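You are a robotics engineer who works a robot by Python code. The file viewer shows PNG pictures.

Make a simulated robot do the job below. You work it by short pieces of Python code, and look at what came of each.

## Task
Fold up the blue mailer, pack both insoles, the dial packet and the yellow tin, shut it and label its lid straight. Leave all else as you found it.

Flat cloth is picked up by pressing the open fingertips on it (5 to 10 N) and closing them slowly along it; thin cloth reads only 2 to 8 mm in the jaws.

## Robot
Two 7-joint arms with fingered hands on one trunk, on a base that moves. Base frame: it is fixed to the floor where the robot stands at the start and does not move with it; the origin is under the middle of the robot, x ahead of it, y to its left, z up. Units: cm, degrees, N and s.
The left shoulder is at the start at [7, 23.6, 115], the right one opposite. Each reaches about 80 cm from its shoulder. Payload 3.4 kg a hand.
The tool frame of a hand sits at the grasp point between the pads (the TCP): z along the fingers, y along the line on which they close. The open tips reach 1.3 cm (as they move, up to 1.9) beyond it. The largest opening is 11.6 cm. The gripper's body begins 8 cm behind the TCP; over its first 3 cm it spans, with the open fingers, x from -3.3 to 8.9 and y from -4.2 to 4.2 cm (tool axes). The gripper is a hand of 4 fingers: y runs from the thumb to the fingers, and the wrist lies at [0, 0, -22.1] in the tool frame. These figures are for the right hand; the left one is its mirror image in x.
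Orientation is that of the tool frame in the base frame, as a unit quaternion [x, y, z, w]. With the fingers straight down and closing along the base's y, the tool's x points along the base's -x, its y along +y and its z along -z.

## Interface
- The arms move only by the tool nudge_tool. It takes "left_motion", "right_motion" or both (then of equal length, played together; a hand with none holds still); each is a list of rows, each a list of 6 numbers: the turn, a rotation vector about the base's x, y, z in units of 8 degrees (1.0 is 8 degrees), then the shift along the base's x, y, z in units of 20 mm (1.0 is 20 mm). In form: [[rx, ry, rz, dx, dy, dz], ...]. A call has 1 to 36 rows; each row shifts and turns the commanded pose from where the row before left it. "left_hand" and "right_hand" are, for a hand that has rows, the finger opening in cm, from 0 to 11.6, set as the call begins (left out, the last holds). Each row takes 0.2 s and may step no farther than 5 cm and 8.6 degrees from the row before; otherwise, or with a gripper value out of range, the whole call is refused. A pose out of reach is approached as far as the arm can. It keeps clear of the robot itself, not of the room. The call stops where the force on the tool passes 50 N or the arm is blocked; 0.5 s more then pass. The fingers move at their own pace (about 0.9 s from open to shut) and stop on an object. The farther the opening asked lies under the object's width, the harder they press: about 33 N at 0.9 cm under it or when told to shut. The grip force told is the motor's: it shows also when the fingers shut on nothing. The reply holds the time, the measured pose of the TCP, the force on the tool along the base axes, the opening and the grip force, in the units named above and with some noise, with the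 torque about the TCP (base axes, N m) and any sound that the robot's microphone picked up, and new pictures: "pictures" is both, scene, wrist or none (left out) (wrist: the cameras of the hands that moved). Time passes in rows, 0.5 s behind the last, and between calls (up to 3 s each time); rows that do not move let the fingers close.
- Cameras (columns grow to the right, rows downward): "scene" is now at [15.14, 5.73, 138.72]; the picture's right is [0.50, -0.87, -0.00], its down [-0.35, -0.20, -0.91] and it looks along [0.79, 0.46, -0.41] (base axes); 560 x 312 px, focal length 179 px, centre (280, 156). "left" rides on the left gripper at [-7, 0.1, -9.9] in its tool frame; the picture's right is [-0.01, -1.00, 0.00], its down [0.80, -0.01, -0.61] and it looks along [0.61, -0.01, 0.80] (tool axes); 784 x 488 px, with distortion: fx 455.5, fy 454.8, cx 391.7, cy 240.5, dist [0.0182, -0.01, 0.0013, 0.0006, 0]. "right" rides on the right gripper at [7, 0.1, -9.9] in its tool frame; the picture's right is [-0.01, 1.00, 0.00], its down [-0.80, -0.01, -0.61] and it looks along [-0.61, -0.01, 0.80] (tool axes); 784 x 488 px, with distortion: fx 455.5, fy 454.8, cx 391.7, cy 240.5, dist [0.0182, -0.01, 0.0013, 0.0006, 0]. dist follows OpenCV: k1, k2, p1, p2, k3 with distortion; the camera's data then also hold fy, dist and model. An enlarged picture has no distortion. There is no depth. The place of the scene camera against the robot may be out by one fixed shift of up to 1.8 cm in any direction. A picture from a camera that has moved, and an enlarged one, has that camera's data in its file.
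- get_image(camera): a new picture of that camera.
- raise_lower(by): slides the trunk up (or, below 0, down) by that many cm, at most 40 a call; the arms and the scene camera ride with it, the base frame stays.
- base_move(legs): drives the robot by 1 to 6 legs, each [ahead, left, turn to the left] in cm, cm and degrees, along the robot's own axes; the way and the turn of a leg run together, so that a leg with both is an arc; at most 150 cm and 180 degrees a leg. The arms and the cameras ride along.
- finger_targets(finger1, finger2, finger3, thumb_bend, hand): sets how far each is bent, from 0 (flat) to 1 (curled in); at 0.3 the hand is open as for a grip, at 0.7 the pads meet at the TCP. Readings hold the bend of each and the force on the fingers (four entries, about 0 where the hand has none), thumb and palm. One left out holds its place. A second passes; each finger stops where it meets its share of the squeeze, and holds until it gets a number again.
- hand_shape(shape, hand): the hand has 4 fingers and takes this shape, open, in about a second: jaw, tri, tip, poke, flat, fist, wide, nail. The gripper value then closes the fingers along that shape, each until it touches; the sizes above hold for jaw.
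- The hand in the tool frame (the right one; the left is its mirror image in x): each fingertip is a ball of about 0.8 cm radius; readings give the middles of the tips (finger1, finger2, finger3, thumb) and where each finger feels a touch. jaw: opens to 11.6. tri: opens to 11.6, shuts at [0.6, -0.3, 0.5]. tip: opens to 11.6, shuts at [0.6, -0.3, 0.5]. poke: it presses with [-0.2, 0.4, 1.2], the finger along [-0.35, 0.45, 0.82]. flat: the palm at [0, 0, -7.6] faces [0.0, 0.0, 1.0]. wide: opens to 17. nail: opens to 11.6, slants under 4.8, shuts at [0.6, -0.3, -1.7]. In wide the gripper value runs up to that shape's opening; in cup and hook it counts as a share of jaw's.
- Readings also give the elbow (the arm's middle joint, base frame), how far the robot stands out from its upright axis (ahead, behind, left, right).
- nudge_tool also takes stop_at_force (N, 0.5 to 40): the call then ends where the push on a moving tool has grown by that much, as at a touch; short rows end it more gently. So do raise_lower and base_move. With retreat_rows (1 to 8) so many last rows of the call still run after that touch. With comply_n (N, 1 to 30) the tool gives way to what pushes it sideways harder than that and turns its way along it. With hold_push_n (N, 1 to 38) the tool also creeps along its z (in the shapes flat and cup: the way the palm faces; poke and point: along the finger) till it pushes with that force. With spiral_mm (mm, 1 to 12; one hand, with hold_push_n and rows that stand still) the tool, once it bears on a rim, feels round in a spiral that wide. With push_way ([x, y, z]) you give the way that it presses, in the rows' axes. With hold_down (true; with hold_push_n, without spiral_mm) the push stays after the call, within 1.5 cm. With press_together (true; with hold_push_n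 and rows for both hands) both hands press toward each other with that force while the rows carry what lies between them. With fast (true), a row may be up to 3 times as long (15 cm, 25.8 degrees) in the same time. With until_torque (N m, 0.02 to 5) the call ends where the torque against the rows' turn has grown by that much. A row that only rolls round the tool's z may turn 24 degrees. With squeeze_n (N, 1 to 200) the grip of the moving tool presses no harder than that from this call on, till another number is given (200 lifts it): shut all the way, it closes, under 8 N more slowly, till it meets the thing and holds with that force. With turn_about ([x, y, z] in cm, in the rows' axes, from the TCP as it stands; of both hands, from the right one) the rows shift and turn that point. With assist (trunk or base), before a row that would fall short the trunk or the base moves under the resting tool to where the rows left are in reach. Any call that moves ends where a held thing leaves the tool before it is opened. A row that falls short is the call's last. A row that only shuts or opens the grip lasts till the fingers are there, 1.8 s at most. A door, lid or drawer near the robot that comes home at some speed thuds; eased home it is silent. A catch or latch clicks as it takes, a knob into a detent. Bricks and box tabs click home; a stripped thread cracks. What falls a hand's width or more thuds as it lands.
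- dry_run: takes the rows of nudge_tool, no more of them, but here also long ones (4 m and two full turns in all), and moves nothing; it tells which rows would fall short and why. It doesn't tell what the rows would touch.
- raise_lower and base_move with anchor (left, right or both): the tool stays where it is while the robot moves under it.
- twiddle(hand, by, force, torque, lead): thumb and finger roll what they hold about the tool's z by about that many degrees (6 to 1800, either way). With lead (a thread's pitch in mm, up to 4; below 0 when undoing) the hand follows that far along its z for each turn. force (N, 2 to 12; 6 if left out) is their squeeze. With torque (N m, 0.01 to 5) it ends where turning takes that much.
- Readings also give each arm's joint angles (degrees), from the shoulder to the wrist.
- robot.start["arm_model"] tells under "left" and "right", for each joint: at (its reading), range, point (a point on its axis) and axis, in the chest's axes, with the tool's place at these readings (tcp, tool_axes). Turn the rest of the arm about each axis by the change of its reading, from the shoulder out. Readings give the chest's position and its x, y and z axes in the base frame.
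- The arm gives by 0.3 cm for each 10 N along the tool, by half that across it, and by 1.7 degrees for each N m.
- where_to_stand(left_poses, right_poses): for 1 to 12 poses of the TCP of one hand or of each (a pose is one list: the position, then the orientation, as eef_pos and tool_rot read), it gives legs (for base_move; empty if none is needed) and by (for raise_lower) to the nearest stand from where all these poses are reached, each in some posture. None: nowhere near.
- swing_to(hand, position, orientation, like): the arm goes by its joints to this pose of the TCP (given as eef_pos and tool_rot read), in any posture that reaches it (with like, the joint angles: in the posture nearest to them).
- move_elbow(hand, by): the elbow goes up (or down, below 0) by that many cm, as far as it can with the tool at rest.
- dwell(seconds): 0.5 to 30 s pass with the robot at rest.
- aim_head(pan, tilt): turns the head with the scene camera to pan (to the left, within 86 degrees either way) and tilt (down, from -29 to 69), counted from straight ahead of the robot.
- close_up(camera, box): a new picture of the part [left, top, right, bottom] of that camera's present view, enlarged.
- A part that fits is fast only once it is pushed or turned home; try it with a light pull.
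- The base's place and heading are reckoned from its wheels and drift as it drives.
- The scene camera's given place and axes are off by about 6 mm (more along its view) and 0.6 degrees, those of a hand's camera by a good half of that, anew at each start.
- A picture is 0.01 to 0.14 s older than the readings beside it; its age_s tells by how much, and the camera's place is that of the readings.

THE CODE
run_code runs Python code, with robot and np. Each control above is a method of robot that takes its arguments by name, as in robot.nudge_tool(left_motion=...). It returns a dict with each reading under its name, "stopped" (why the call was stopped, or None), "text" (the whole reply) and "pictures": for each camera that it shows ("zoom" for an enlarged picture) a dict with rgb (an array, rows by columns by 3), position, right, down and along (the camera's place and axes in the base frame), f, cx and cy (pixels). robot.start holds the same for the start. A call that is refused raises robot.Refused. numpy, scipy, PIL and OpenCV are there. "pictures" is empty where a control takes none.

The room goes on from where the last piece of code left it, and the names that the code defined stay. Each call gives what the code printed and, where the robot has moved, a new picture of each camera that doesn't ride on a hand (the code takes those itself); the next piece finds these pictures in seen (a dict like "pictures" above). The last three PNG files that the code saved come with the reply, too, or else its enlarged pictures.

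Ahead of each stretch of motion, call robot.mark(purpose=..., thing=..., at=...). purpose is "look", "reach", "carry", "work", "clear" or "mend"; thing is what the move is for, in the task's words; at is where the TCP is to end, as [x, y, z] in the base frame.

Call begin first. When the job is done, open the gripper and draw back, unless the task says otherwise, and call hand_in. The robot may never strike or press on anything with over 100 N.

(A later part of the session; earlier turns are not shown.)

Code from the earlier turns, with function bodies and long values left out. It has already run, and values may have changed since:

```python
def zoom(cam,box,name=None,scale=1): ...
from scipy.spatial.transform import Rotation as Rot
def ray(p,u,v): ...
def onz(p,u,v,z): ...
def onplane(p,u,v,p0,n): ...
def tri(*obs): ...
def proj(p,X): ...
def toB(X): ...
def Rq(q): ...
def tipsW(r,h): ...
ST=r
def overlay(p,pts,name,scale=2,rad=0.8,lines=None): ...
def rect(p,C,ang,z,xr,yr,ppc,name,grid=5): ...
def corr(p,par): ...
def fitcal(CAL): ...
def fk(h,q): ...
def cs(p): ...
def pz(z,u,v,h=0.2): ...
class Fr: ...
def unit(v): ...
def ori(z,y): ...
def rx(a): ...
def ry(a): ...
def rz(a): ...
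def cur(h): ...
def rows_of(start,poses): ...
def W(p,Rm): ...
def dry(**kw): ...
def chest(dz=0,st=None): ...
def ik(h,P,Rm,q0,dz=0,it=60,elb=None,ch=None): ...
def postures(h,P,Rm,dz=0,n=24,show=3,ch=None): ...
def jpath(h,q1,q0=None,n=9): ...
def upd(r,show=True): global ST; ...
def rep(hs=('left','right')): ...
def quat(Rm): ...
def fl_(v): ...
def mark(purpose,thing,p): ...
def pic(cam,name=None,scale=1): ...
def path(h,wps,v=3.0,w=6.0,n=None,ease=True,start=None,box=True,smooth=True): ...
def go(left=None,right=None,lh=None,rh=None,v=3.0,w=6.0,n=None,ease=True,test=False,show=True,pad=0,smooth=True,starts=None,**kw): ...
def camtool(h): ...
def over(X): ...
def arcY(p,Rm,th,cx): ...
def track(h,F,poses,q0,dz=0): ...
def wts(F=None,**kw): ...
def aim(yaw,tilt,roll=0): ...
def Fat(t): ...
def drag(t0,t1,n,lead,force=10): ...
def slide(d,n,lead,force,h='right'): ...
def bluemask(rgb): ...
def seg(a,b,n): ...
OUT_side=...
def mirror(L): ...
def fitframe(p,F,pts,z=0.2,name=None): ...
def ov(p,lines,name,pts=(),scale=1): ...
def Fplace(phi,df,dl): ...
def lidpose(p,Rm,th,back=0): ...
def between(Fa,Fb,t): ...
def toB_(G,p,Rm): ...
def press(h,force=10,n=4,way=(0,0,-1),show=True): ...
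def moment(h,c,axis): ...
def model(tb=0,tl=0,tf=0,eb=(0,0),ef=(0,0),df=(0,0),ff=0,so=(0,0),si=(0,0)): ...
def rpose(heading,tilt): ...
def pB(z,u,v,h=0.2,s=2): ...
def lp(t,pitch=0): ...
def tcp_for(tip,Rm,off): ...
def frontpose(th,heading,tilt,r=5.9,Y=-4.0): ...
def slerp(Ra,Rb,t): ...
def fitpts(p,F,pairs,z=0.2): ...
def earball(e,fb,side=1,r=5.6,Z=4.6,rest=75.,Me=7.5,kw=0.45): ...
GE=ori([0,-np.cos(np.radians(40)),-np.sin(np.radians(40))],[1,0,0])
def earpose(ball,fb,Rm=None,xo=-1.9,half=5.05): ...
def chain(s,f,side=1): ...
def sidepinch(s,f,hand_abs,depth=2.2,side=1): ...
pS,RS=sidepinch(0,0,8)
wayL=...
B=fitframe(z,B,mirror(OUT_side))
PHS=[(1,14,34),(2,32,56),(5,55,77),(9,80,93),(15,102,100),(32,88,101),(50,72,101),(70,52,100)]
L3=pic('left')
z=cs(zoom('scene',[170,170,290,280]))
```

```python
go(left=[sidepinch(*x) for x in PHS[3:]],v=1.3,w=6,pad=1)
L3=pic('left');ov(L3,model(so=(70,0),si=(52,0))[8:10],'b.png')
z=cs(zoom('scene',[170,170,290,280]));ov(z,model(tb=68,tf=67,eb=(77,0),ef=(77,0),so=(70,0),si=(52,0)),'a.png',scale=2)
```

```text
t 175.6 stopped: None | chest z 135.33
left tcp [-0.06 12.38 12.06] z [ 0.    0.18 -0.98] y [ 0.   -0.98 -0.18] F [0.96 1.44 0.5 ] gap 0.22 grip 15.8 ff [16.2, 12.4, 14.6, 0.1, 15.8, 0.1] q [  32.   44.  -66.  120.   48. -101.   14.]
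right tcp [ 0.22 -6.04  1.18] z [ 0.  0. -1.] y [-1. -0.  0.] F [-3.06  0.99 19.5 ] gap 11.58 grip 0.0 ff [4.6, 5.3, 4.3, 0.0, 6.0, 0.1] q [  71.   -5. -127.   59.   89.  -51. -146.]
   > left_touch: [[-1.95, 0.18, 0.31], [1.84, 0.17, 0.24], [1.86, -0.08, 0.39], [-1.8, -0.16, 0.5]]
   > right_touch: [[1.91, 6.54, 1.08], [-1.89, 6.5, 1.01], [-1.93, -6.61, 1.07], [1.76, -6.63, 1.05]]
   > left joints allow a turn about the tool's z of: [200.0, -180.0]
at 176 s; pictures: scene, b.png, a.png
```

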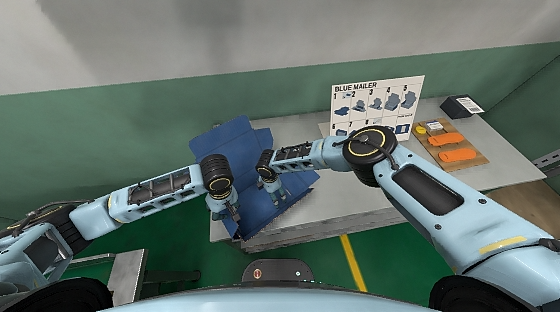

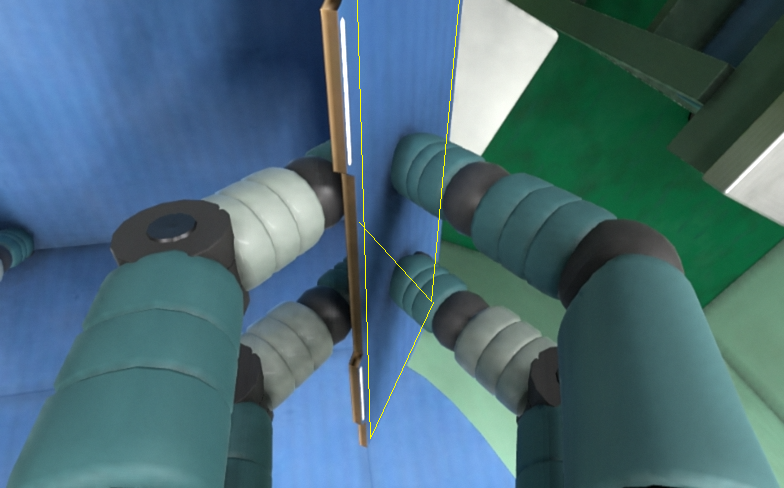

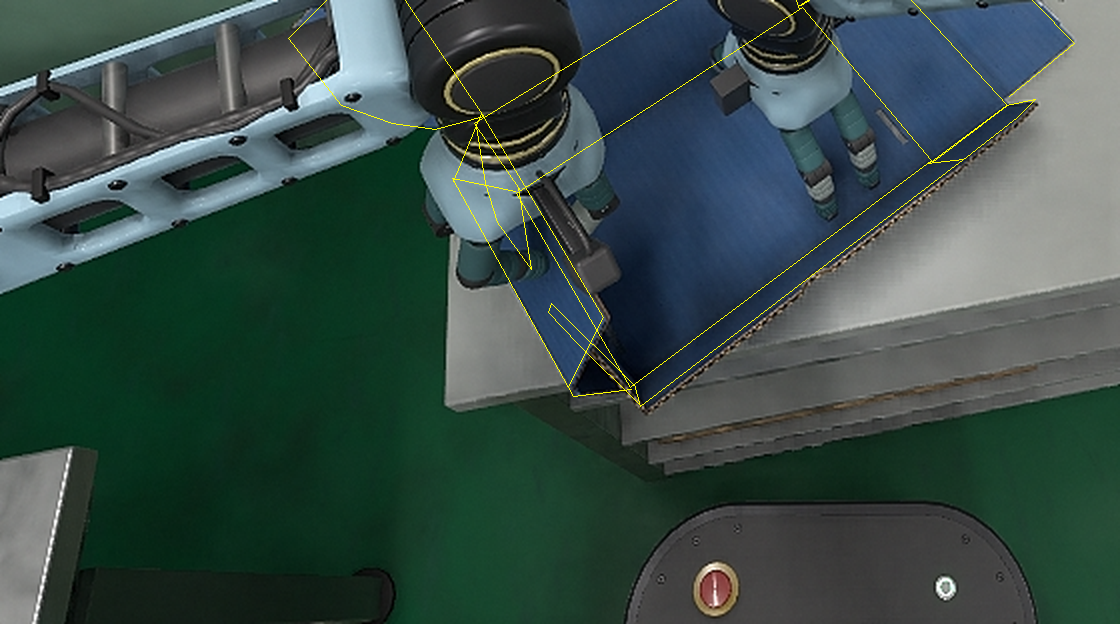

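```python
from scipy.optimize import minimize
def Ecr(a,a0,am,Mm,h=0.035):
    k=Mm/(am-a0)
    if a<=am: return 0.5*k*(a-a0)**2
    return 0.5*k*(am-a0)**2+Mm*(a-am)+0.5*h*(a-am)**2
def ulo(U,pitch,gap=6.4):
    a=np.radians(pitch);return np.array(U,float)+gap*np.array([np.sin(a),-np.cos(a)])
def simside(seq,s0=35,f0=52,gap=6.4):
    x=np.array([s0,f0],float)
    for i in range(len(seq)-1):
        for t in np.linspace(0,1,5)[1:]:
            U=np.array(seq[i][:2])*(1-t)+np.array(seq[i+1][:2])*t;pt=seq[i][2]*(1-t)+seq[i+1][2]*t;Lo=ulo(U,pt,gap)
            def g(x):
                H1,H2,u=chain(*x);n=np.array([u[1],-u[0]]);d=np.array([np.cos(np.radians(x[0])),np.sin(np.radians(x[0]))]);n2=np.array([d[1],-d[0]])
                h=(Lo-[12.55,.15])@d
                return np.array([(U-H2)@n-0.9,((Lo-[12.55,.15])@n2-0.9) if h<7.5 else np.linalg.norm(Lo-H1)-0.9]),(U-H2)@u,h
            r=minimize(lambda x:Ecr(x[0],s0,72,12)+Ecr(x[1],f0,102,12.5),x,constraints={'type':'ineq','fun':lambda x:g(x)[0]*20},method='SLSQP');x=r.x
        c,d,h=g(x);print('U',U,'Lo',Lo,'pitch',pt,'s %.0f f %.0f d %.1f h %.1f'%(x[0],x[1],d,h),'gaps',c)
SEQ=[(22,9.6,45),(19,10.2,45),(15,11.0,48),(11.5,10.6,53),(9.0,9.2,60),(7.7,7.3,66),(7.3,5.3,73),(7.25,3.9,80),(7.15,3.0,88)]
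simside(SEQ)
```

```text
U [19.  10.2] Lo [23.53  5.67] pitch 45.0 s 39 f 55 d 4.8 h 12.0 gaps [-0.    4.46]
U [15. 11.] Lo [19.76  6.72] pitch 48.0 s 55 f 68 d 4.4 h 9.5 gaps [0.   2.18]
U [11.5 10.6] Lo [16.61  6.75] pitch 53.0 s 65 f 86 d 5.0 h 7.7 gaps [0.   0.05]
U [9.  9.2] Lo [14.54  6.  ] pitch 60.0 s 80 f 95 d 4.6 h 6.1 gaps [-0. -0.]
U [7.7 7.3] Lo [13.55  4.7 ] pitch 66.0 s 89 f 110 d 4.5 h 4.6 gaps [-0.  0.]
U [7.3 5.3] Lo [13.42  3.43] pitch 73.0 s 91 f 127 d 5.2 h 3.3 gaps [0. 0.]
U [7.25 3.9 ] Lo [13.55  2.79] pitch 80.0 s 88 f 138 d 6.3 h 2.7 gaps [-0.  0.]
U [7.15 3.  ] Lo [13.55  2.78] pitch 88.0 s 88 f 142 d 6.9 h 2.7 gaps [-0.  0.]
at 176 s; pictures: none, as the robot has not moved
```

```python
def upose(Y,Z,pitch,uy=5.1):
    Rm=aim(-90,90-pitch,0);return tcp_for([0,Y,Z],Rm,[0,uy,0.42]),Rm
mark('reach','blue mailer left inner wall',upose(21.5,10,47)[0])
upd(robot.finger_targets(finger1=0.40,finger2=0.40,finger3=0.665,thumb_bend=0.665,hand='left'),False);print(ST['left_fingertips'],ST['left_finger forces'])
way=[([0,13.6,15.8],aim(-90,-4,0)),upose(14.5,16.0,78),upose(20.5,14.6,58),upose(22.6,11.8,48),upose(22.2,10.0,47)]
go(left=way,v=2.6,w=7)
L3=pic('left');ov(L3,model(so=(35,0),si=(52,0))[8:10],'b.png',tipsW(ST,'left'))
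z=cs(zoom('scene',[170,170,290,280]));ov(z,model(tb=68,tf=67,eb=(77,0),ef=(77,0),so=(35,0),si=(52,0)),'a.png',tipsW(ST,'left'),scale=2)
print(B.b(tipsW(ST,'left')))
```

```text
[[-1.87, 5.05, 0.66], [1.96, 4.99, 0.54], [1.92, -1.75, 0.42], [-1.76, -1.83, 0.53]] [0.0, 0.1, 0.9, 0.0, 0.0, 0.0]
t 181.8 stopped: None | chest z 135.2
left tcp [-0.4  26.35  6.91] z [-0.   -0.69 -0.73] y [-0.   -0.73  0.69] F [ 0.34  0.5  -0.6 ] gap 5.02 grip 0.1 ff [0.0, 0.0, 0.0, 0.0, 0.1, 0.0] q [  44.   92. -122.  117.   58.   16.  -22.]
right tcp [ 0.24 -6.03  1.17] z [ 0.  0. -1.] y [-1. -0.  0.] F [-2.19  0.02 23.2 ] gap 11.54 grip 0.1 ff [6.1, 5.7, 6.1, 0.0, 4.8, 0.0] q [  70.   -5. -127.   59.   89.  -51. -146.]
   > right_touch: [[1.88, 6.59, 1.0], [-1.92, 6.6, 1.01], [-1.96, -6.58, 1.06], [1.86, -6.6, 1.03]]
   > left joints allow a turn about the tool's z of: [150.0, -190.0]
[[-2.31 22.3  10.09]
 [ 1.52 22.33 10.1 ]
 [ 1.49 27.05  5.59]
 [-2.16 27.07  5.65]]
at 182 s; pictures: scene, b.png, a.png
```

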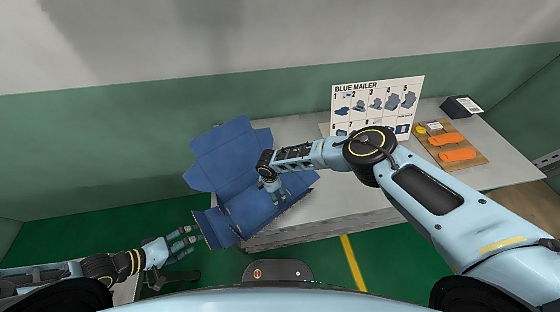

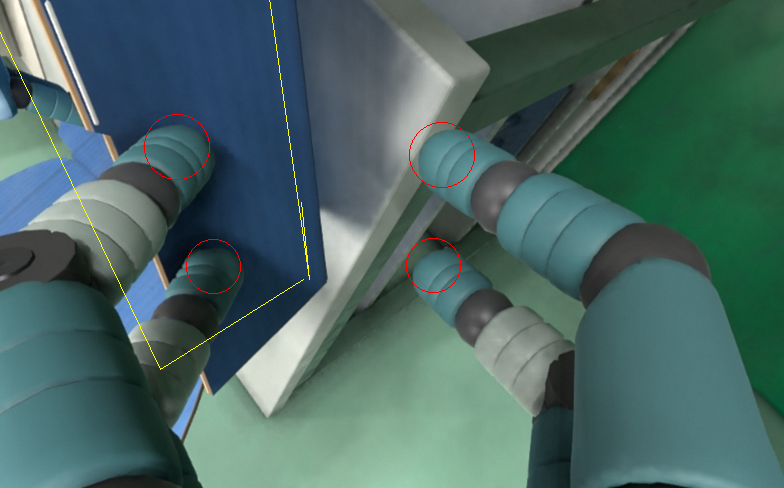

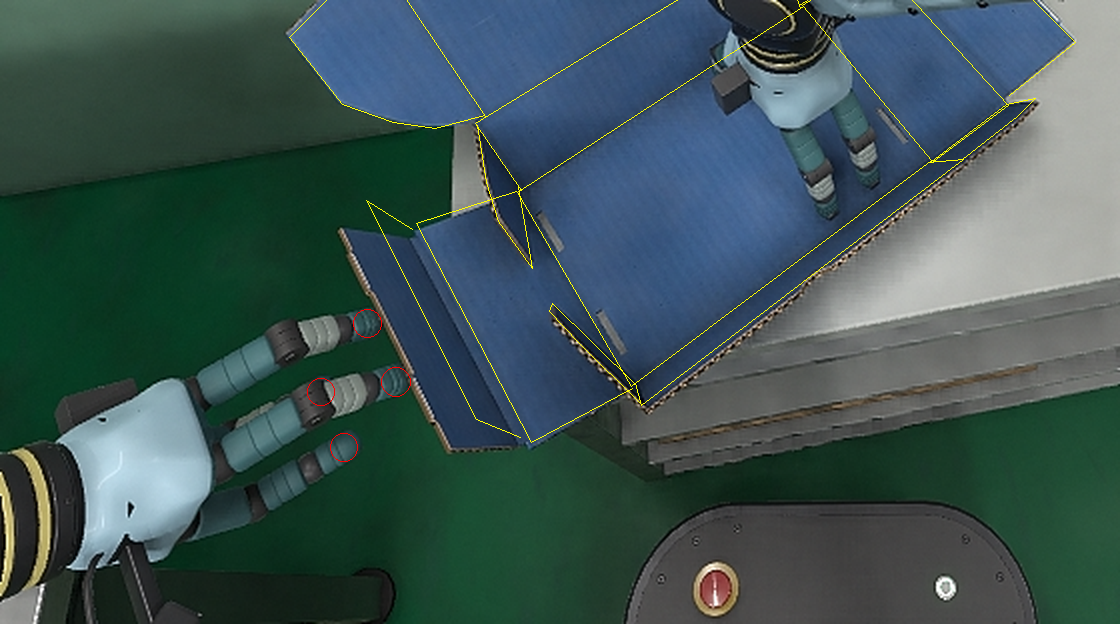

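```python
SEQ=[(22.2,9.8,47),(19,10.1,47),(15,10.9,49),(11.5,10.5,53),(8.9,9.2,59),(7.4,7.3,64),(7.15,5.5,69),(7.0,4.3,74)]
simside(SEQ,30,43,6.8)
go(left=[upose(*x,uy=5.0) for x in SEQ[1:]],test=True,v=1.3)
mark('work','blue mailer left inner wall',upose(*SEQ[-1])[0])
go(left=[upose(*x,uy=5.0) for x in SEQ[1:5]],v=1.4,pad=1)
L3=pic('left');ov(L3,model(so=(80,0),si=(95,0))[8:10],'b.png')
z=cs(zoom('scene',[190,175,290,265]));ov(z,model(tb=75,tf=75,eb=(90,0),ef=(90,0),so=(80,0),si=(95,0)),'a.png',scale=2)
```

```text
U [19.  10.1] Lo [23.97  5.46] pitch 47.0 s 42 f 51 d 4.5 h 12.1 gaps [0.   5.04]
U [15.  10.9] Lo [20.13  6.44] pitch 49.0 s 58 f 64 d 4.0 h 9.3 gaps [-0.    2.82]
U [11.5 10.5] Lo [16.93  6.41] pitch 53.0 s 67 f 85 d 4.8 h 7.5 gaps [0.   0.63]
U [8.9 9.2] Lo [14.73  5.7 ] pitch 59.0 s 77 f 97 d 5.0 h 5.9 gaps [ 0. -0.]
U [7.4 7.3] Lo [13.51  4.32] pitch 64.0 s 89 f 108 d 4.7 h 4.2 gaps [-0. -0.]
U [7.15 5.5 ] Lo [13.5   3.06] pitch 69.0 s 89 f 125 d 5.4 h 2.9 gaps [-0.  0.]
U [7.  4.3] Lo [13.54  2.43] pitch 74.0 s 88 f 134 d 6.2 h 2.3 gaps [-0. -0.]
17 rows; every row is in reach
left fingertips at the last pose, as now bent (base frame): [[31.3, 96.1, 86.4], [34.0, 98.8, 86.4], [29.7, 103.3, 84.6], [27.0, 100.7, 84.6]]
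t 184.6 stopped: None | chest z 135.31
left tcp [ 0.28 14.66  7.59] z [ 0.   -0.58 -0.82] y [-0.   -0.82  0.58] F [-0.42 -0.01  4.5 ] gap 5.03 grip 2.3 ff [1.3, 3.2, 0.1, 0.0, 0.0, 0.0] q [  80.   69. -147.  125.  164.   21. -106.]
right tcp [ 0.2  -6.03  1.15] z [-0. -0. -1.] y [-1. -0.  0.] F [-0.8  0.9 21.9] gap 11.51 grip 0.0 ff [7.9, 4.2, 4.9, 0.0, 5.5, 0.0] q [  70.   -5. -127.   59.   89.  -51. -146.]
   > left_touch: [[-1.84, 5.0, 1.14], [1.89, 5.22, 1.05], -, -]
   > left hand out of reach, approached as far as the arm can: row 11 (row 11: joint 3, 5 at its end (1 is at the shoulder); short by 0.7 cm and 2.0 degrees)
   > right_touch: [[1.85, 6.6, 1.03], [-1.86, 6.57, 0.99], [-1.83, -6.65, 1.04], [1.9, -6.54, 0.95]]
   > left joints allow a turn about the tool's z of: [60.0, -270.0]
at 185 s; pictures: scene, b.png, a.png
```

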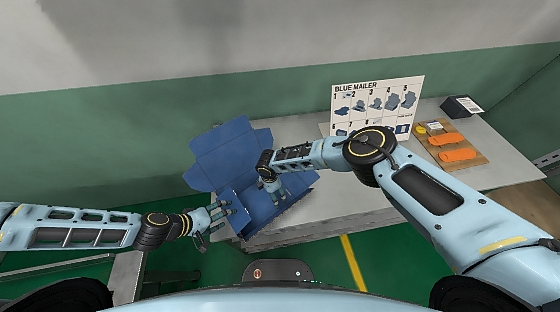

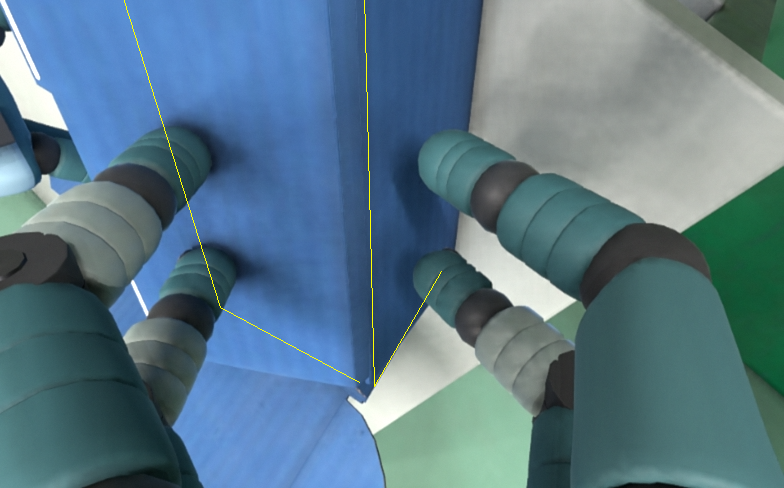

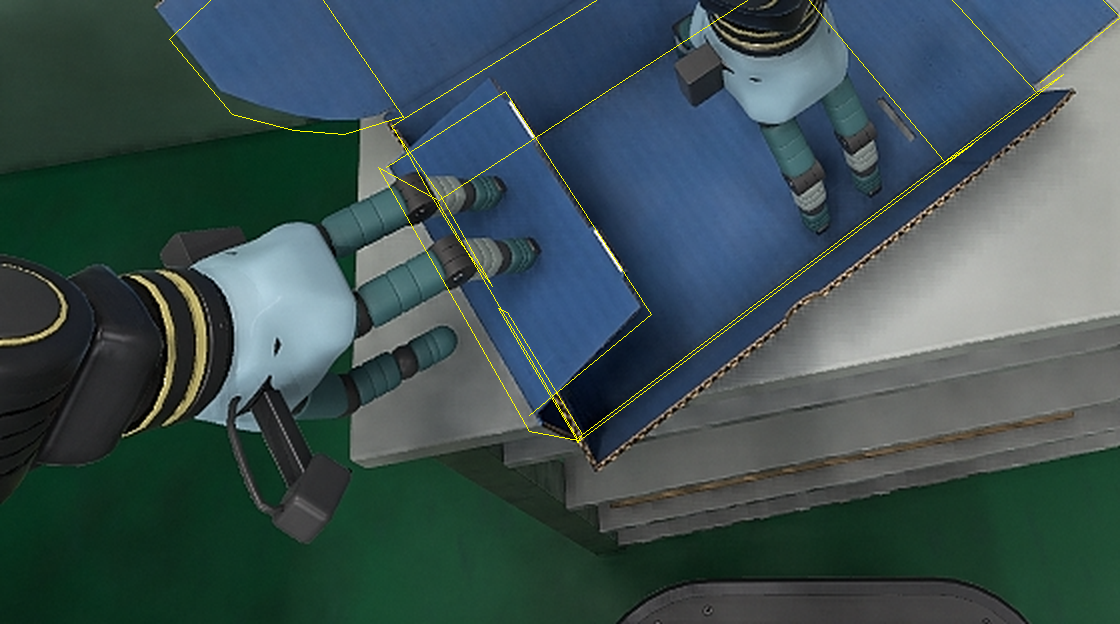

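```python
def selfmotion(h,P,Rm,q0,dz=0,steps=40,ds=5.):
    cp,C=chest(dz);out=[]
    for sg_ in (1,-1):
        q=np.array(q0,float);prev=None
        for k in range(steps):
            for _ in range(8):
                p,Rr,pts,ax=fk(h,q);e=np.concatenate([(C.T@(P-cp)-p)/20,Rot.from_matrix(C.T@Rm@Rr.T).as_rotvec()])
                J=np.concatenate([np.cross(ax,p-pts).T/20,ax.T]);q=q+np.degrees(J.T@np.linalg.solve(J@J.T+1e-4*np.eye(6),e))
            nv=np.linalg.svd(J)[2][-1]
            if prev is None: nv=nv*sg_*np.sign(nv[2])
            elif nv@prev<0: nv=-nv
            prev=nv;out.append((sg_*k,q.copy(),B.b(C@pts[3]+cp)));q=q+nv*ds
    out.sort(key=lambda x:x[0]);return out
for k,q,e in selfmotion('left',*cur('left'),ST['left_joint angles'],ds=6)[::5]: print(k,np.round(q),e.round(0))
print(dry(left=[W(*upose(*x,uy=5.0)) for x in SEQ[4:]]+[W(*upose(7,4,88,5))])['text'])
```

```text
-39 [  64.  -49. -232.  125.  160.   91.   25.] [-14.   7.  43.]
-34 [  79.  -38. -216.  125.  152.   85.   12.] [-7.  7. 46.]
-29 [  89.  -22. -203.  125.  143.   76.   -2.] [-0.  9. 50.]
-24 [  95.   -3. -193.  125.  137.   65.  -17.] [ 6. 15. 53.]
-19 [  98.   17. -185.  125.  133.   51.  -32.] [10. 23. 54.]
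-14 [  98.   36. -176.  125.  134.   38.  -49.] [12. 31. 54.]
-9 [  95.   52. -167.  125.  141.   28.  -69.] [11. 38. 52.]
-4 [  88.   63. -157.  125.  153.   23.  -90.] [ 9. 43. 50.]
0 [  81.   69. -147.  125.  164.   20. -106.] [ 8. 46. 49.]
5 [  67.   74. -131.  125.  176.   19. -123.] [ 6. 48. 48.]
10 [  51.   77. -113.  125.  186.   19. -137.] [ 5. 49. 47.]
15 [  32.   78.  -94.  125.  194.   20. -148.] [ 4. 50. 46.]
20 [  14.   77.  -74.  125.  202.   21. -158.] [ 2. 51. 45.]
25 [  -4.   75.  -54.  125.  209.   23. -169.] [ 1. 52. 44.]
30 [ -21.   70.  -35.  125.  216.   27. -182.] [-2. 53. 42.]
35 [ -33.   59.  -19.  125.  224.   34. -198.] [-6. 54. 39.]
left hand would fall short: row 1, 2, 3, 4, 5 (row 1: joint 3, 5 at its end (1 is at the shoulder); short by 1.2 cm and 4.0 degrees; another posture of the arm reaches the last pose; with assist the robot looks for a place from which the rows are in reach)
left fingertips at the last pose, as now bent (base frame): [[30.9, 96.1, 86.1], [33.8, 98.6, 86.0], [29.1, 103.4, 85.8], [26.4, 100.9, 85.8]]
at 185 s; pictures: scene
```

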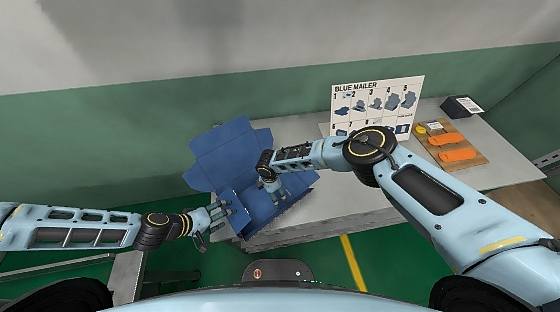

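```python
PB=upose(25.0,11.5,47,5.0)
qb,err,pts=ik('left',*W(*upose(15,10.9,49,5.0)),ST['left_joint angles']);print(qb,err)
qb,err,pts=ik('left',*W(*PB),qb);print(qb,err)
for k,q,e in selfmotion('left',*W(*PB),qb,ds=8)[::6]: print(k,np.round(q),e.round(0))
o=postures('left',*W(*PB),n=30,show=8)
```

```text
[  64.27   83.8  -134.15  123.58  128.5    10.65  -84.23] 0.0034418832571606736
[  41.5    97.63 -119.14  118.27   42.03   17.59   -7.28] 0.004702779364662229
-39 [ 152.  199. -125.  118. -127.  102.   73.] [-28.  33.  29.]
-33 [ 131.  178. -143.  118. -108.   78.   86.] [-29.  45.  33.]
-27 [ 115.  152. -155.  118.  -89.   50.   90.] [-23.  55.  41.]
-21 [ 101.  126. -159.  118.  -64.   25.   81.] [-13.  59.  48.]
-15 [  90.  113. -157.  118.  -29.   15.   54.] [-8. 58. 50.]
-9 [  78.  105. -150.  118.    5.   14.   25.] [-4. 57. 52.]
-3 [  57.   99. -133.  118.   33.   16.   -0.] [-2. 56. 53.]
2 [  30.   97. -109.  118.   46.   19.  -11.] [ 0. 55. 53.]
8 [ -4.  97. -77. 118.  55.  21. -17.] [ 2. 54. 54.]
14 [-38.  99. -46. 118.  64.  26. -24.] [ 3. 52. 54.]
20 [-69. 112. -23. 118.  81.  39. -31.] [ 8. 47. 54.]
26 [-89. 140. -22. 118. 100.  66. -31.] [12. 34. 51.]
32 [-104.  168.  -31.  118.  119.   93.  -22.] [ 9. 23. 44.]
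38 [-122.  191.  -46.  118.  142.  113.   -4.] [ 0. 16. 37.]
   left margin 26 [-31.  99. -52. 118.  62.  25. -22.] elbow [ 3. 52. 54.] wrist [ 0. 44. 25.]
   left margin 26 [ 18.  97. -97. 118.  50.  20. -14.] elbow [ 1. 54. 53.] wrist [ 0. 44. 25.]
   left margin 26 [-17.  97. -65. 118.  59.  23. -20.] elbow [ 2. 53. 54.] wrist [ 0. 44. 25.]
   left margin 26 [-19.  97. -63. 118.  59.  23. -20.] elbow [ 2. 53. 54.] wrist [ 0. 44. 25.]
   left margin 20 [-46.  -2.  39. 118.  70. -82. -96.] elbow [-29.  43.  32.] wrist [ 0. 44. 25.]
   left margin 18 [-44.  -5.  41. 118.  68. -85. -97.] elbow [-30.  42.  32.] wrist [ 0. 44. 25.]
   left margin 13 [-53. 103. -33. 118.  71.  30. -27.] elbow [ 5. 50. 54.] wrist [ 0. 44. 25.]
   left margin 11 [-55.  11.  32. 118.  79. -68. -92.] elbow [-28.  50.  36.] wrist [ 0. 44. 25.]
at 185 s; pictures: none, as the robot has not moved
```

```python
for PBx in (upose(25.0,11.5,47,5.0),upose(27,13,50,5.0)):
    qb,err,pts=ik('left',*W(*PBx),[41,98,-119,118,42,18,-7])
    qn,err,pts=ik('left',*W(*PB),[-52,8,33,118,76,-72,-93]);print(qb.round(),qn.round(),err)
    jpath('left',qn,qb,n=9)
track('left',B,[upose(*x,uy=5.0) for x in SEQ]+[upose(7,4,88,5)],qn)
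```

```text
[  41.   98. -119.  118.   42.   18.   -7.] [-53.   7.  34. 118.  76. -72. -93.] 1.3048634685330192e-05
  t0.00 tcp [-0. 29.  8.] wrist [ 0. 44. 25.] elbow [-0. 55. 53.]
  t0.12 tcp [-0. 21.  7.] wrist [ 1. 36. 23.] elbow [ 2. 53. 49.]
  t0.25 tcp [-2. 13.  7.] wrist [ 1. 29. 23.] elbow [ 3. 50. 44.]
  t0.38 tcp [-4.  6.  9.] wrist [-0. 23. 24.] elbow [ 1. 49. 39.]
  t0.50 tcp [-3.  2. 11.] wrist [ 0. 20. 25.] elbow [-3. 48. 35.]
  t0.62 tcp [-1.  2. 13.] wrist [ 2. 20. 26.] elbow [-8. 48. 32.]
  t0.75 tcp [ 2.  7. 12.] wrist [ 4. 25. 25.] elbow [-15.  48.  31.]
  t0.88 tcp [ 3. 16. 10.] wrist [ 4. 33. 24.] elbow [-22.  48.  32.]
  t1.00 tcp [ 0. 29.  8.] wrist [ 0. 44. 25.] elbow [-28.  48.  35.]
[  37.  104. -114.  122.   32.   16.    2.] [-53.   7.  34. 118.  76. -72. -93.] 1.3048634685330192e-05
  t0.00 tcp [ 0. 31. 10.] wrist [ 0. 45. 27.] elbow [-2. 56. 56.]
  t0.12 tcp [ 0. 24.  8.] wrist [ 2. 38. 25.] elbow [ 1. 54. 51.]
  t0.25 tcp [-1. 15.  8.] wrist [ 1. 30. 24.] elbow [ 2. 52. 46.]
  t0.38 tcp [-2.  8.  9.] wrist [ 1. 24. 25.] elbow [ 1. 50. 41.]
  t0.50 tcp [-2.  4. 11.] wrist [ 1. 21. 26.] elbow [-3. 49. 36.]
  t0.62 tcp [ 0.  4. 12.] wrist [ 2. 21. 26.] elbow [-8. 49. 33.]
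  t0.75 tcp [ 3.  8. 11.] wrist [ 4. 25. 26.] elbow [-14.  49.  31.]
  t0.88 tcp [ 3. 17. 10.] wrist [ 4. 33. 25.] elbow [-21.  49.  32.]
  t1.00 tcp [ 0. 29.  8.] wrist [ 0. 44. 25.] elbow [-28.  48.  35.]
    [-0.  26.1  6.7] [-50.   7.  29. 117.  72. -69. -91.] err 0.0 m 16 elbow [-28.  47.  34.]
    [-0.  22.9  7. ] [-48.   6.  24. 119.  67. -68. -86.] err 0.0 m 18 elbow [-28.  46.  33.]
    [-0.  19.   7.9] [-45.   5.  19. 124.  57. -68. -77.] err 0.0 m 20 elbow [-27.  45.  32.]
    [-0.  15.7  7.8] [-41.   4.  12. 125.  45. -69. -68.] err 0.0 m 19 elbow [-26.  43.  31.]
    [-0.  13.4  7. ] [-36.   3.   6. 124.  32. -72. -60.] err 0.0 m 20 elbow [-25.  42.  29.]
    [-0.  12.1  5.5] [-32.   2.   1. 121.  24. -75. -56.] err 0.0 m 23 elbow [-24.  40.  28.]
    [-0.  12.   4.1] [-29.   2.  -2. 119.  17. -77. -53.] err 0.0 m 25 elbow [-24.  39.  28.]
    [-0.  11.9  3.3] [-26.   1.  -4. 117.  12. -80. -50.] err 0.0 m 24 elbow [-23.  38.  27.]
    [-0.  12.   4.2] [-19.  -0. -11. 114.  -2. -94. -43.] err 0.0 m 21 elbow [-21.  35.  26.]
at 185 s; pictures: none, as the robot has not moved
```

```python
def jtips(h,q0,q1,off,n=7):
    cp,C=chest()
    for t in np.linspace(0,1,n):
        p,Rr,pts,_=fk(h,np.array(q0)+(np.array(q1)-q0)*t);print('  %.2f'%t,B.b(C@(p+Rr@off)+cp).round(1),(B.R.T@C@Rr)[:,2].round(2))
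PA=upose(21.5,10.6,52,5.0);PB=upose(23.0,10.2,64,5.0)
q=np.array(ST['left_joint angles'])
for x in [(15,10.9,50),(18,10.8,51),(21.5,10.6,52)]:
    q,err,pts=ik('left',*W(*upose(*x,5.0)),q);print(q.round(),round(err,2))
qn,err,pts=ik('left',*W(*PB),[q[0],q[1]-8,q[2],q[3],-20,-15,60]);print(qn.round(),err)
jtips('left',q,qn,np.array([0,5,0.42]))
for k,qq,e in selfmotion('left',*W(*PB),qn,ds=8,steps=25)[::6]: print(k,np.round(qq),e.round(0))
SEQ2=[(19,10.1,63),(15,10.9,61),(11.5,10.5,60),(8.9,9.2,61),(7.4,7.3,64),(7.15,5.5,69),(7.0,4.3,74)]
track('left',B,[upose(*x,uy=5.0) for x in SEQ2]+[upose(7,4,88,5)],qn)
```

```text
[  68.   84. -137.  124.  137.   11.  -92.] 0.0
[  66.   90. -137.  124.  126.    7.  -85.] 0.0
[  83.  100. -147.  124.  126.   -1.  -92.] 6.94
[  51.   99. -119.  130.   31.  -14.    8.] 0.0011069310935703119
  0.00 [ 3.7 19.6 12.9] [ 0.07 -0.65 -0.76]
  0.17 [ 2.2 19.9 12.8] [ 0.02 -0.63 -0.77]
  0.33 [ 0.9 20.4 12.4] [-0.03 -0.6  -0.8 ]
  0.50 [-0.1 21.1 11.8] [-0.05 -0.56 -0.83]
  0.67 [-0.6 21.9 11.1] [-0.06 -0.51 -0.86]
  0.83 [-0.5 22.6 10.5] [-0.04 -0.47 -0.88]
  1.00 [ 0.  23.  10.2] [ 0.   -0.44 -0.9 ]
-24 [ 134.  183. -150.  130.   45.  -83.  -80.] [-30.  43.  32.]
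-18 [ 120.  153. -159.  130.   56.  -59.  -60.] [-23.  54.  39.]
-12 [ 105.  123. -160.  130.   58.  -34.  -38.] [-12.  59.  47.]
-6 [  81.  104. -146.  130.   46.  -19.  -12.] [-4. 57. 52.]
0 [  51.   99. -119.  130.   31.  -14.    8.] [-1. 55. 53.]
5 [ 25.  97. -94. 130.  19. -13.  22.] [ 1. 54. 54.]
11 [ -6.  98. -66. 130.   4. -12.  39.] [ 2. 53. 54.]
17 [-32. 102. -42. 130. -16. -12.  64.] [ 4. 52. 55.]
23 [-52. 110. -26. 130. -41. -17.  94.] [ 7. 48. 56.]
    [-0.  23.6  8.2] [  57.   92. -122.  130.   24.  -19.   19.] err 0.0 m 14 elbow [ 1. 54. 51.]
    [-0.  19.6  8.8] [  59.   86. -121.  131.   21.  -22.   27.] err 0.0 m 13 elbow [ 3. 52. 50.]
    [-0.  16.   8.4] [  59.   78. -120.  129.   18.  -25.   34.] err 0.0 m 15 elbow [ 5. 49. 48.]
    [-0.  13.5  7.1] [  58.   71. -118.  125.   19.  -29.   38.] err 0.0 m 19 elbow [ 7. 47. 46.]
    [-0.  12.1  5.5] [  59.   65. -118.  121.   22.  -32.   38.] err 0.0 m 23 elbow [ 8. 44. 45.]
    [-0.  12.   4.1] [  60.   60. -119.  119.   28.  -37.   37.] err 0.0 m 25 elbow [ 8. 42. 44.]
    [-0.  11.9  3.3] [  62.   56. -120.  117.   34.  -41.   35.] err 0.0 m 27 elbow [ 9. 40. 44.]
    [-0.  12.   4.2] [  69.   46. -121.  114.   51.  -55.   31.] err 0.0 m 26 elbow [10. 35. 44.]
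at 185 s; pictures: none, as the robot has not moved
```

```python
mark('mend','blue mailer left inner wall',upose(17,10.7,51,5.0)[0])
go(left=[upose(13,10.7,52,5.0),upose(17,10.7,51,5.0)],v=2.0)
q=np.array(ST['left_joint angles'])
PB=upose(17.3,10.5,57,5.0)
qn,err,pts=ik('left',*W(*PB),[q[0]-6,q[1],q[2]+10,q[3],15,-12,30]);print(qn.round(),err)
jtips('left',q,qn,np.array([0,5,0.42]))
```

```text
t 186.1 stopped: stopped in row 4 (left hand): the held thing left the tool; the commanded pose is now the measured one | chest z 135.28
left tcp [ 0.13 20.02  7.93] z [-0.   -0.63 -0.78] y [ 0.   -0.78  0.63] F [-0.31  1.41  0.2 ] gap 4.65 grip 0.7 ff [0.0, 1.0, 0.0, 0.0, 0.1, 0.1] q [  71.   86. -140.  125.  144.   10. -100.]
right tcp [ 0.25 -6.03  1.18] z [-0.  0. -1.] y [-1. -0.  0.] F [ 0.63  0.51 21.  ] gap 11.48 grip 0.1 ff [4.6, 6.4, 6.0, 0.0, 3.4, 0.1] q [  71.   -5. -126.   59.   89.  -51. -146.]
   > left_touch: [-, [2.05, 5.68, 1.23], -, -]
   > right_touch: [[1.9, 6.56, 1.12], [-1.93, 6.63, 1.15], [-1.9, -6.62, 1.01], [1.87, -6.64, 0.96]]
   > left joints allow a turn about the tool's z of: [80.0, -290.0]
   > stopped in row 4 (left hand): the held thing left the tool; the commanded pose is now the measured one
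[  62.   89. -129.  128.    7.  -13.   37.] 0.005167164567360411
  0.00 [-0.2 16.  10.8] [-0.   -0.62 -0.78]
  0.17 [-1.5 15.1 12.2] [-0.06 -0.67 -0.74]
  0.33 [-2.9 15.  12.7] [-0.13 -0.68 -0.73]
  0.50 [-3.8 15.5 12.4] [-0.17 -0.65 -0.75]
  0.67 [-3.7 16.3 11.5] [-0.16 -0.6  -0.78]
  0.83 [-2.4 17.1 10.7] [-0.1  -0.56 -0.82]
  1.00 [ 0.  17.3 10.5] [-0.   -0.54 -0.84]
at 186 s; pictures: scene
```

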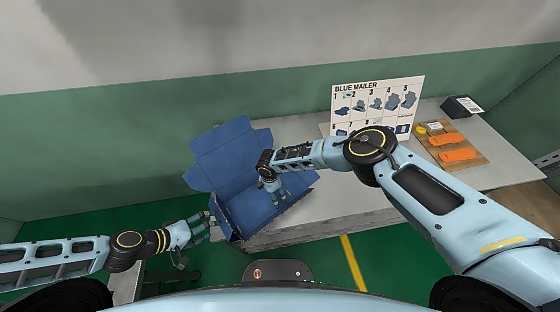

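```python
cp,C=chest();_,_,pts,ax=fk('left',ST['left_joint angles'])
zf=B.R.T@C@ax[4];zf=zf*np.sign(-zf[2]);print(zf)
Rm=ori(zf*0.85+0.15*(B.R.T@cur('left')[1])[:,2],[0,-0.78,0.63]);PA=(tcp_for([0.8,17.4,9.7],Rm,[0,5,0.42]),Rm)
go(left=[PA],n=3)
q=np.array(ST['left_joint angles'])
PB=upose(17.4,9.8,57,5.0)
qn,err,pts=ik('left',*W(*PB),[q[0]-6,q[1],q[2]+10,q[3],10,-12,35]);print(qn.round(),err)
jtips('left',q,qn,np.array([0,5,0.42]))
```

```text
[-0.18 -0.64 -0.75]
t 187.4 stopped: None | chest z 135.13
left tcp [ 0.73 21.65  6.88] z [-0.15 -0.64 -0.76] y [ 0.01 -0.77  0.64] F [0.2  0.64 0.6 ] gap 4.98 grip 0.7 ff [0.0, 1.1, 0.0, 0.0, 0.0, 0.1] q [  35.   87. -101.  117.  152.   -8. -108.]
right tcp [ 0.25 -6.02  1.19] z [-0. -0. -1.] y [-1. -0.  0.] F [ 0.08 -0.63 23.7 ] gap 11.62 grip 0.0 ff [4.7, 8.0, 5.0, 0.0, 6.1, 0.0] q [  71.   -5. -126.   60.   89.  -51. -145.]
   > left_touch: [-, [2.34, 5.79, 1.17], -, -]
   > right_touch: [[1.9, 6.54, 1.07], [-1.81, 6.56, 1.12], [-1.93, -6.59, 1.1], [1.91, -6.53, 1.12]]
   > left joints allow a turn about the tool's z of: [70.0, -290.0]
[ 25.  89. -93. 127.   5. -13.  37.] 0.0026433117429309682
  0.00 [ 0.6 17.4  9.9] [-0.15 -0.64 -0.76]
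  0.17 [-0.9 17.8  9.6] [-0.18 -0.6  -0.78]
  0.33 [-1.9 18.3  9.1] [-0.2  -0.56 -0.81]
  0.50 [-2.1 18.7  8.6] [-0.18 -0.52 -0.83]
  0.67 [-1.8 18.8  8.4] [-0.13 -0.5  -0.85]
  0.83 [-0.9 18.4  8.8] [-0.07 -0.51 -0.86]
  1.00 [ 0.  17.4  9.8] [-0.   -0.54 -0.84]
at 187 s; pictures: scene
```

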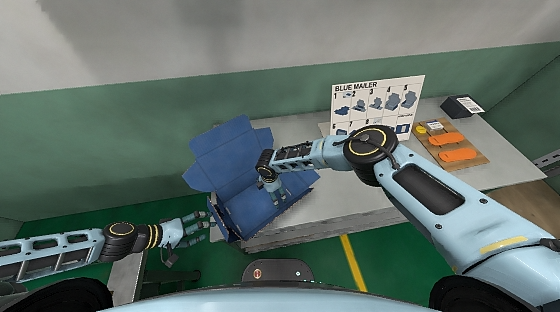

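```python
SEQ2=[(16.8,10.2,58),(14.5,10.9,60),(11.5,10.5,60),(8.9,9.2,61),(7.4,7.3,64),(7.15,5.5,69),(7.0,4.3,74)]
ws=[upose(*x,uy=5.0) for x in SEQ2]
ws[0]=(ws[0][0],ry(4)@ws[0][1]) if (ry(4)@ws[0][1])[0,2]<0 else (ws[0][0],ry(-4)@ws[0][1])
r=robot.dry_run(left_motion=rows_of(cur('left'),path('left',ws+[upose(7,4,88,5)],v=1.3,w=3)));print(r['text'])
if 'every row is in reach' in r['text']:
    mark('work','blue mailer left inner wall',ws[-1][0])
    go(left=ws[:4],v=1.3,w=3,pad=1)
    L3=pic('left');ov(L3,model(so=(80,0),si=(95,0))[8:10],'b.png')
    z=cs(zoom('scene',[190,175,290,265]));ov(z,model(tb=75,tf=75,eb=(90,0),ef=(90,0),so=(80,0),si=(95,0)),'a.png',scale=2)
```

```text
every row is in reach
left fingertips at the last pose, as now bent (base frame): [[30.9, 96.0, 86.0], [33.7, 98.5, 86.1], [29.2, 103.3, 85.8], [26.5, 100.7, 85.8]]
t 191.6 stopped: None | chest z 135.32
left tcp [-0.04 13.34  7.18] z [-0.   -0.49 -0.87] y [ 0.   -0.87  0.49] F [-0.26  2.33  6.1 ] gap 5.11 grip 3.0 ff [2.7, 3.5, 0.0, 0.0, 0.0, 0.1] q [  4.  71. -60. 126.  31. -35.  11.]
right tcp [ 0.27 -6.02  1.2 ] z [-0.   -0.01 -1.  ] y [-1.  0.  0.] F [-0.2  -0.78 21.  ] gap 11.55 grip 0.0 ff [7.3, 5.6, 5.4, 0.1, 3.8, 0.0] q [  71.   -5. -126.   59.   89.  -51. -146.]
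   > left_touch: [[-1.88, 5.07, 1.06], [1.89, 4.96, 1.12], -, -]
   > right_touch: [[1.95, 6.6, 1.1], [-1.9, 6.59, 1.07], [-1.89, -6.64, 1.12], [1.87, -6.63, 1.1]]
   > left joints allow a turn about the tool's z of: [230.0, -240.0]
at 192 s; pictures: scene, b.png, a.png
```

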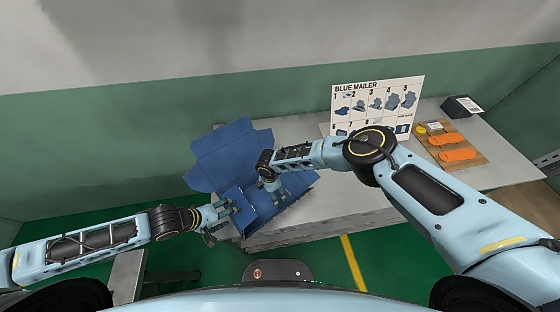

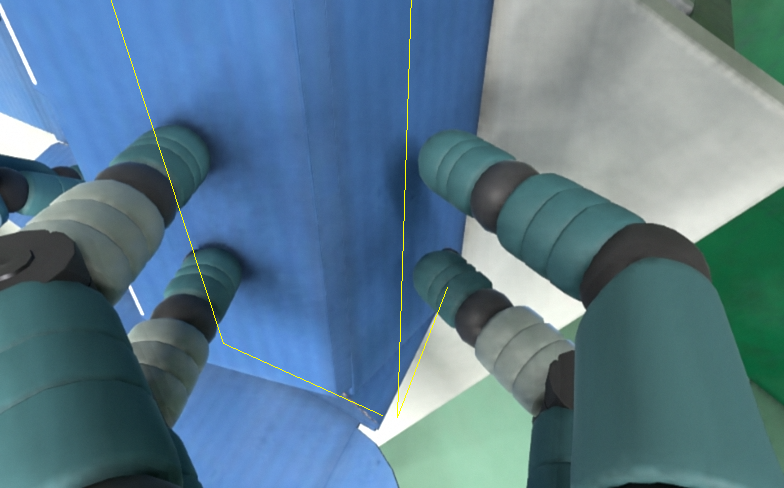

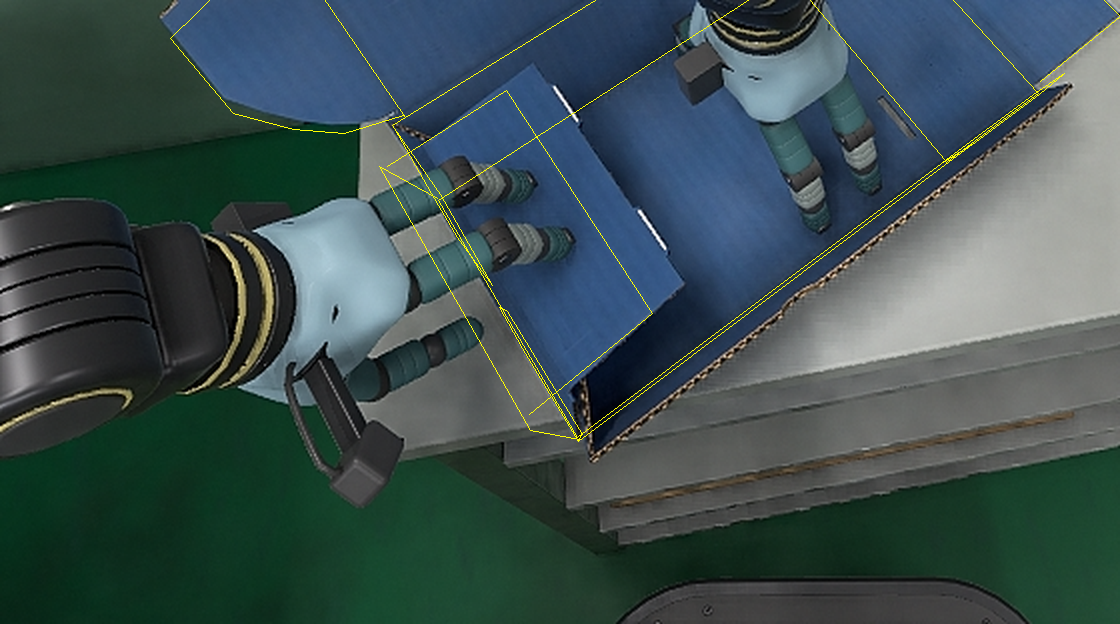

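```python
go(left=[upose(8.95,8.2,59,5.0),upose(8.7,6.8,57,5.0)],v=0.5,ease=False,stop_at_force=12,pad=1)
L3=pic('left');ov(L3,model(so=(88,0),si=(120,0))[8:10],'b.png')
z=cs(zoom('scene',[190,175,290,265]));ov(z,model(tb=85,tf=85,eb=(100,0),ef=(100,0),so=(88,0),si=(120,0)),'a.png',scale=2)
R3=pic('right','c.png')
```

```text
t 193.2 stopped: stopped in row 5 (left hand): the force on the tool changed by as much as was asked; the commanded pose now lies on the row's line, as far along as the tool got | chest z 135.08
left tcp [-0.06 13.39  6.45] z [ 0.   -0.54 -0.84] y [-0.   -0.84  0.54] F [-0.3   0.98  6.1 ] gap 5.54 grip 3.1 ff [2.5, 3.7, 0.0, 0.0, 0.0, 0.0] q [  2.  71. -59. 124.  28. -29.  12.]
right tcp [ 0.22 -6.03  1.17] z [ 0. -0. -1.] y [-1.  0. -0.] F [-1.35  0.32 21.5 ] gap 11.52 grip 0.0 ff [6.0, 4.6, 6.4, 0.1, 4.6, 0.0] q [  71.   -5. -127.   60.   89.  -51. -145.]
   > left_touch: [[-1.92, 5.47, 0.93], [1.98, 5.3, 0.9], -, -]
   > right_touch: [[1.88, 6.68, 0.97], [-1.91, 6.59, 0.96], [-1.91, -6.61, 1.08], [1.79, -6.63, 1.05]]
   > left joints allow a turn about the tool's z of: [240.0, -240.0]
   > stopped in row 5 (left hand): the force on the tool changed by as much as was asked; the commanded pose now lies on the row's line, as far along as the tool got
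at 193 s; pictures: scene, b.png, a.png, c.png
```

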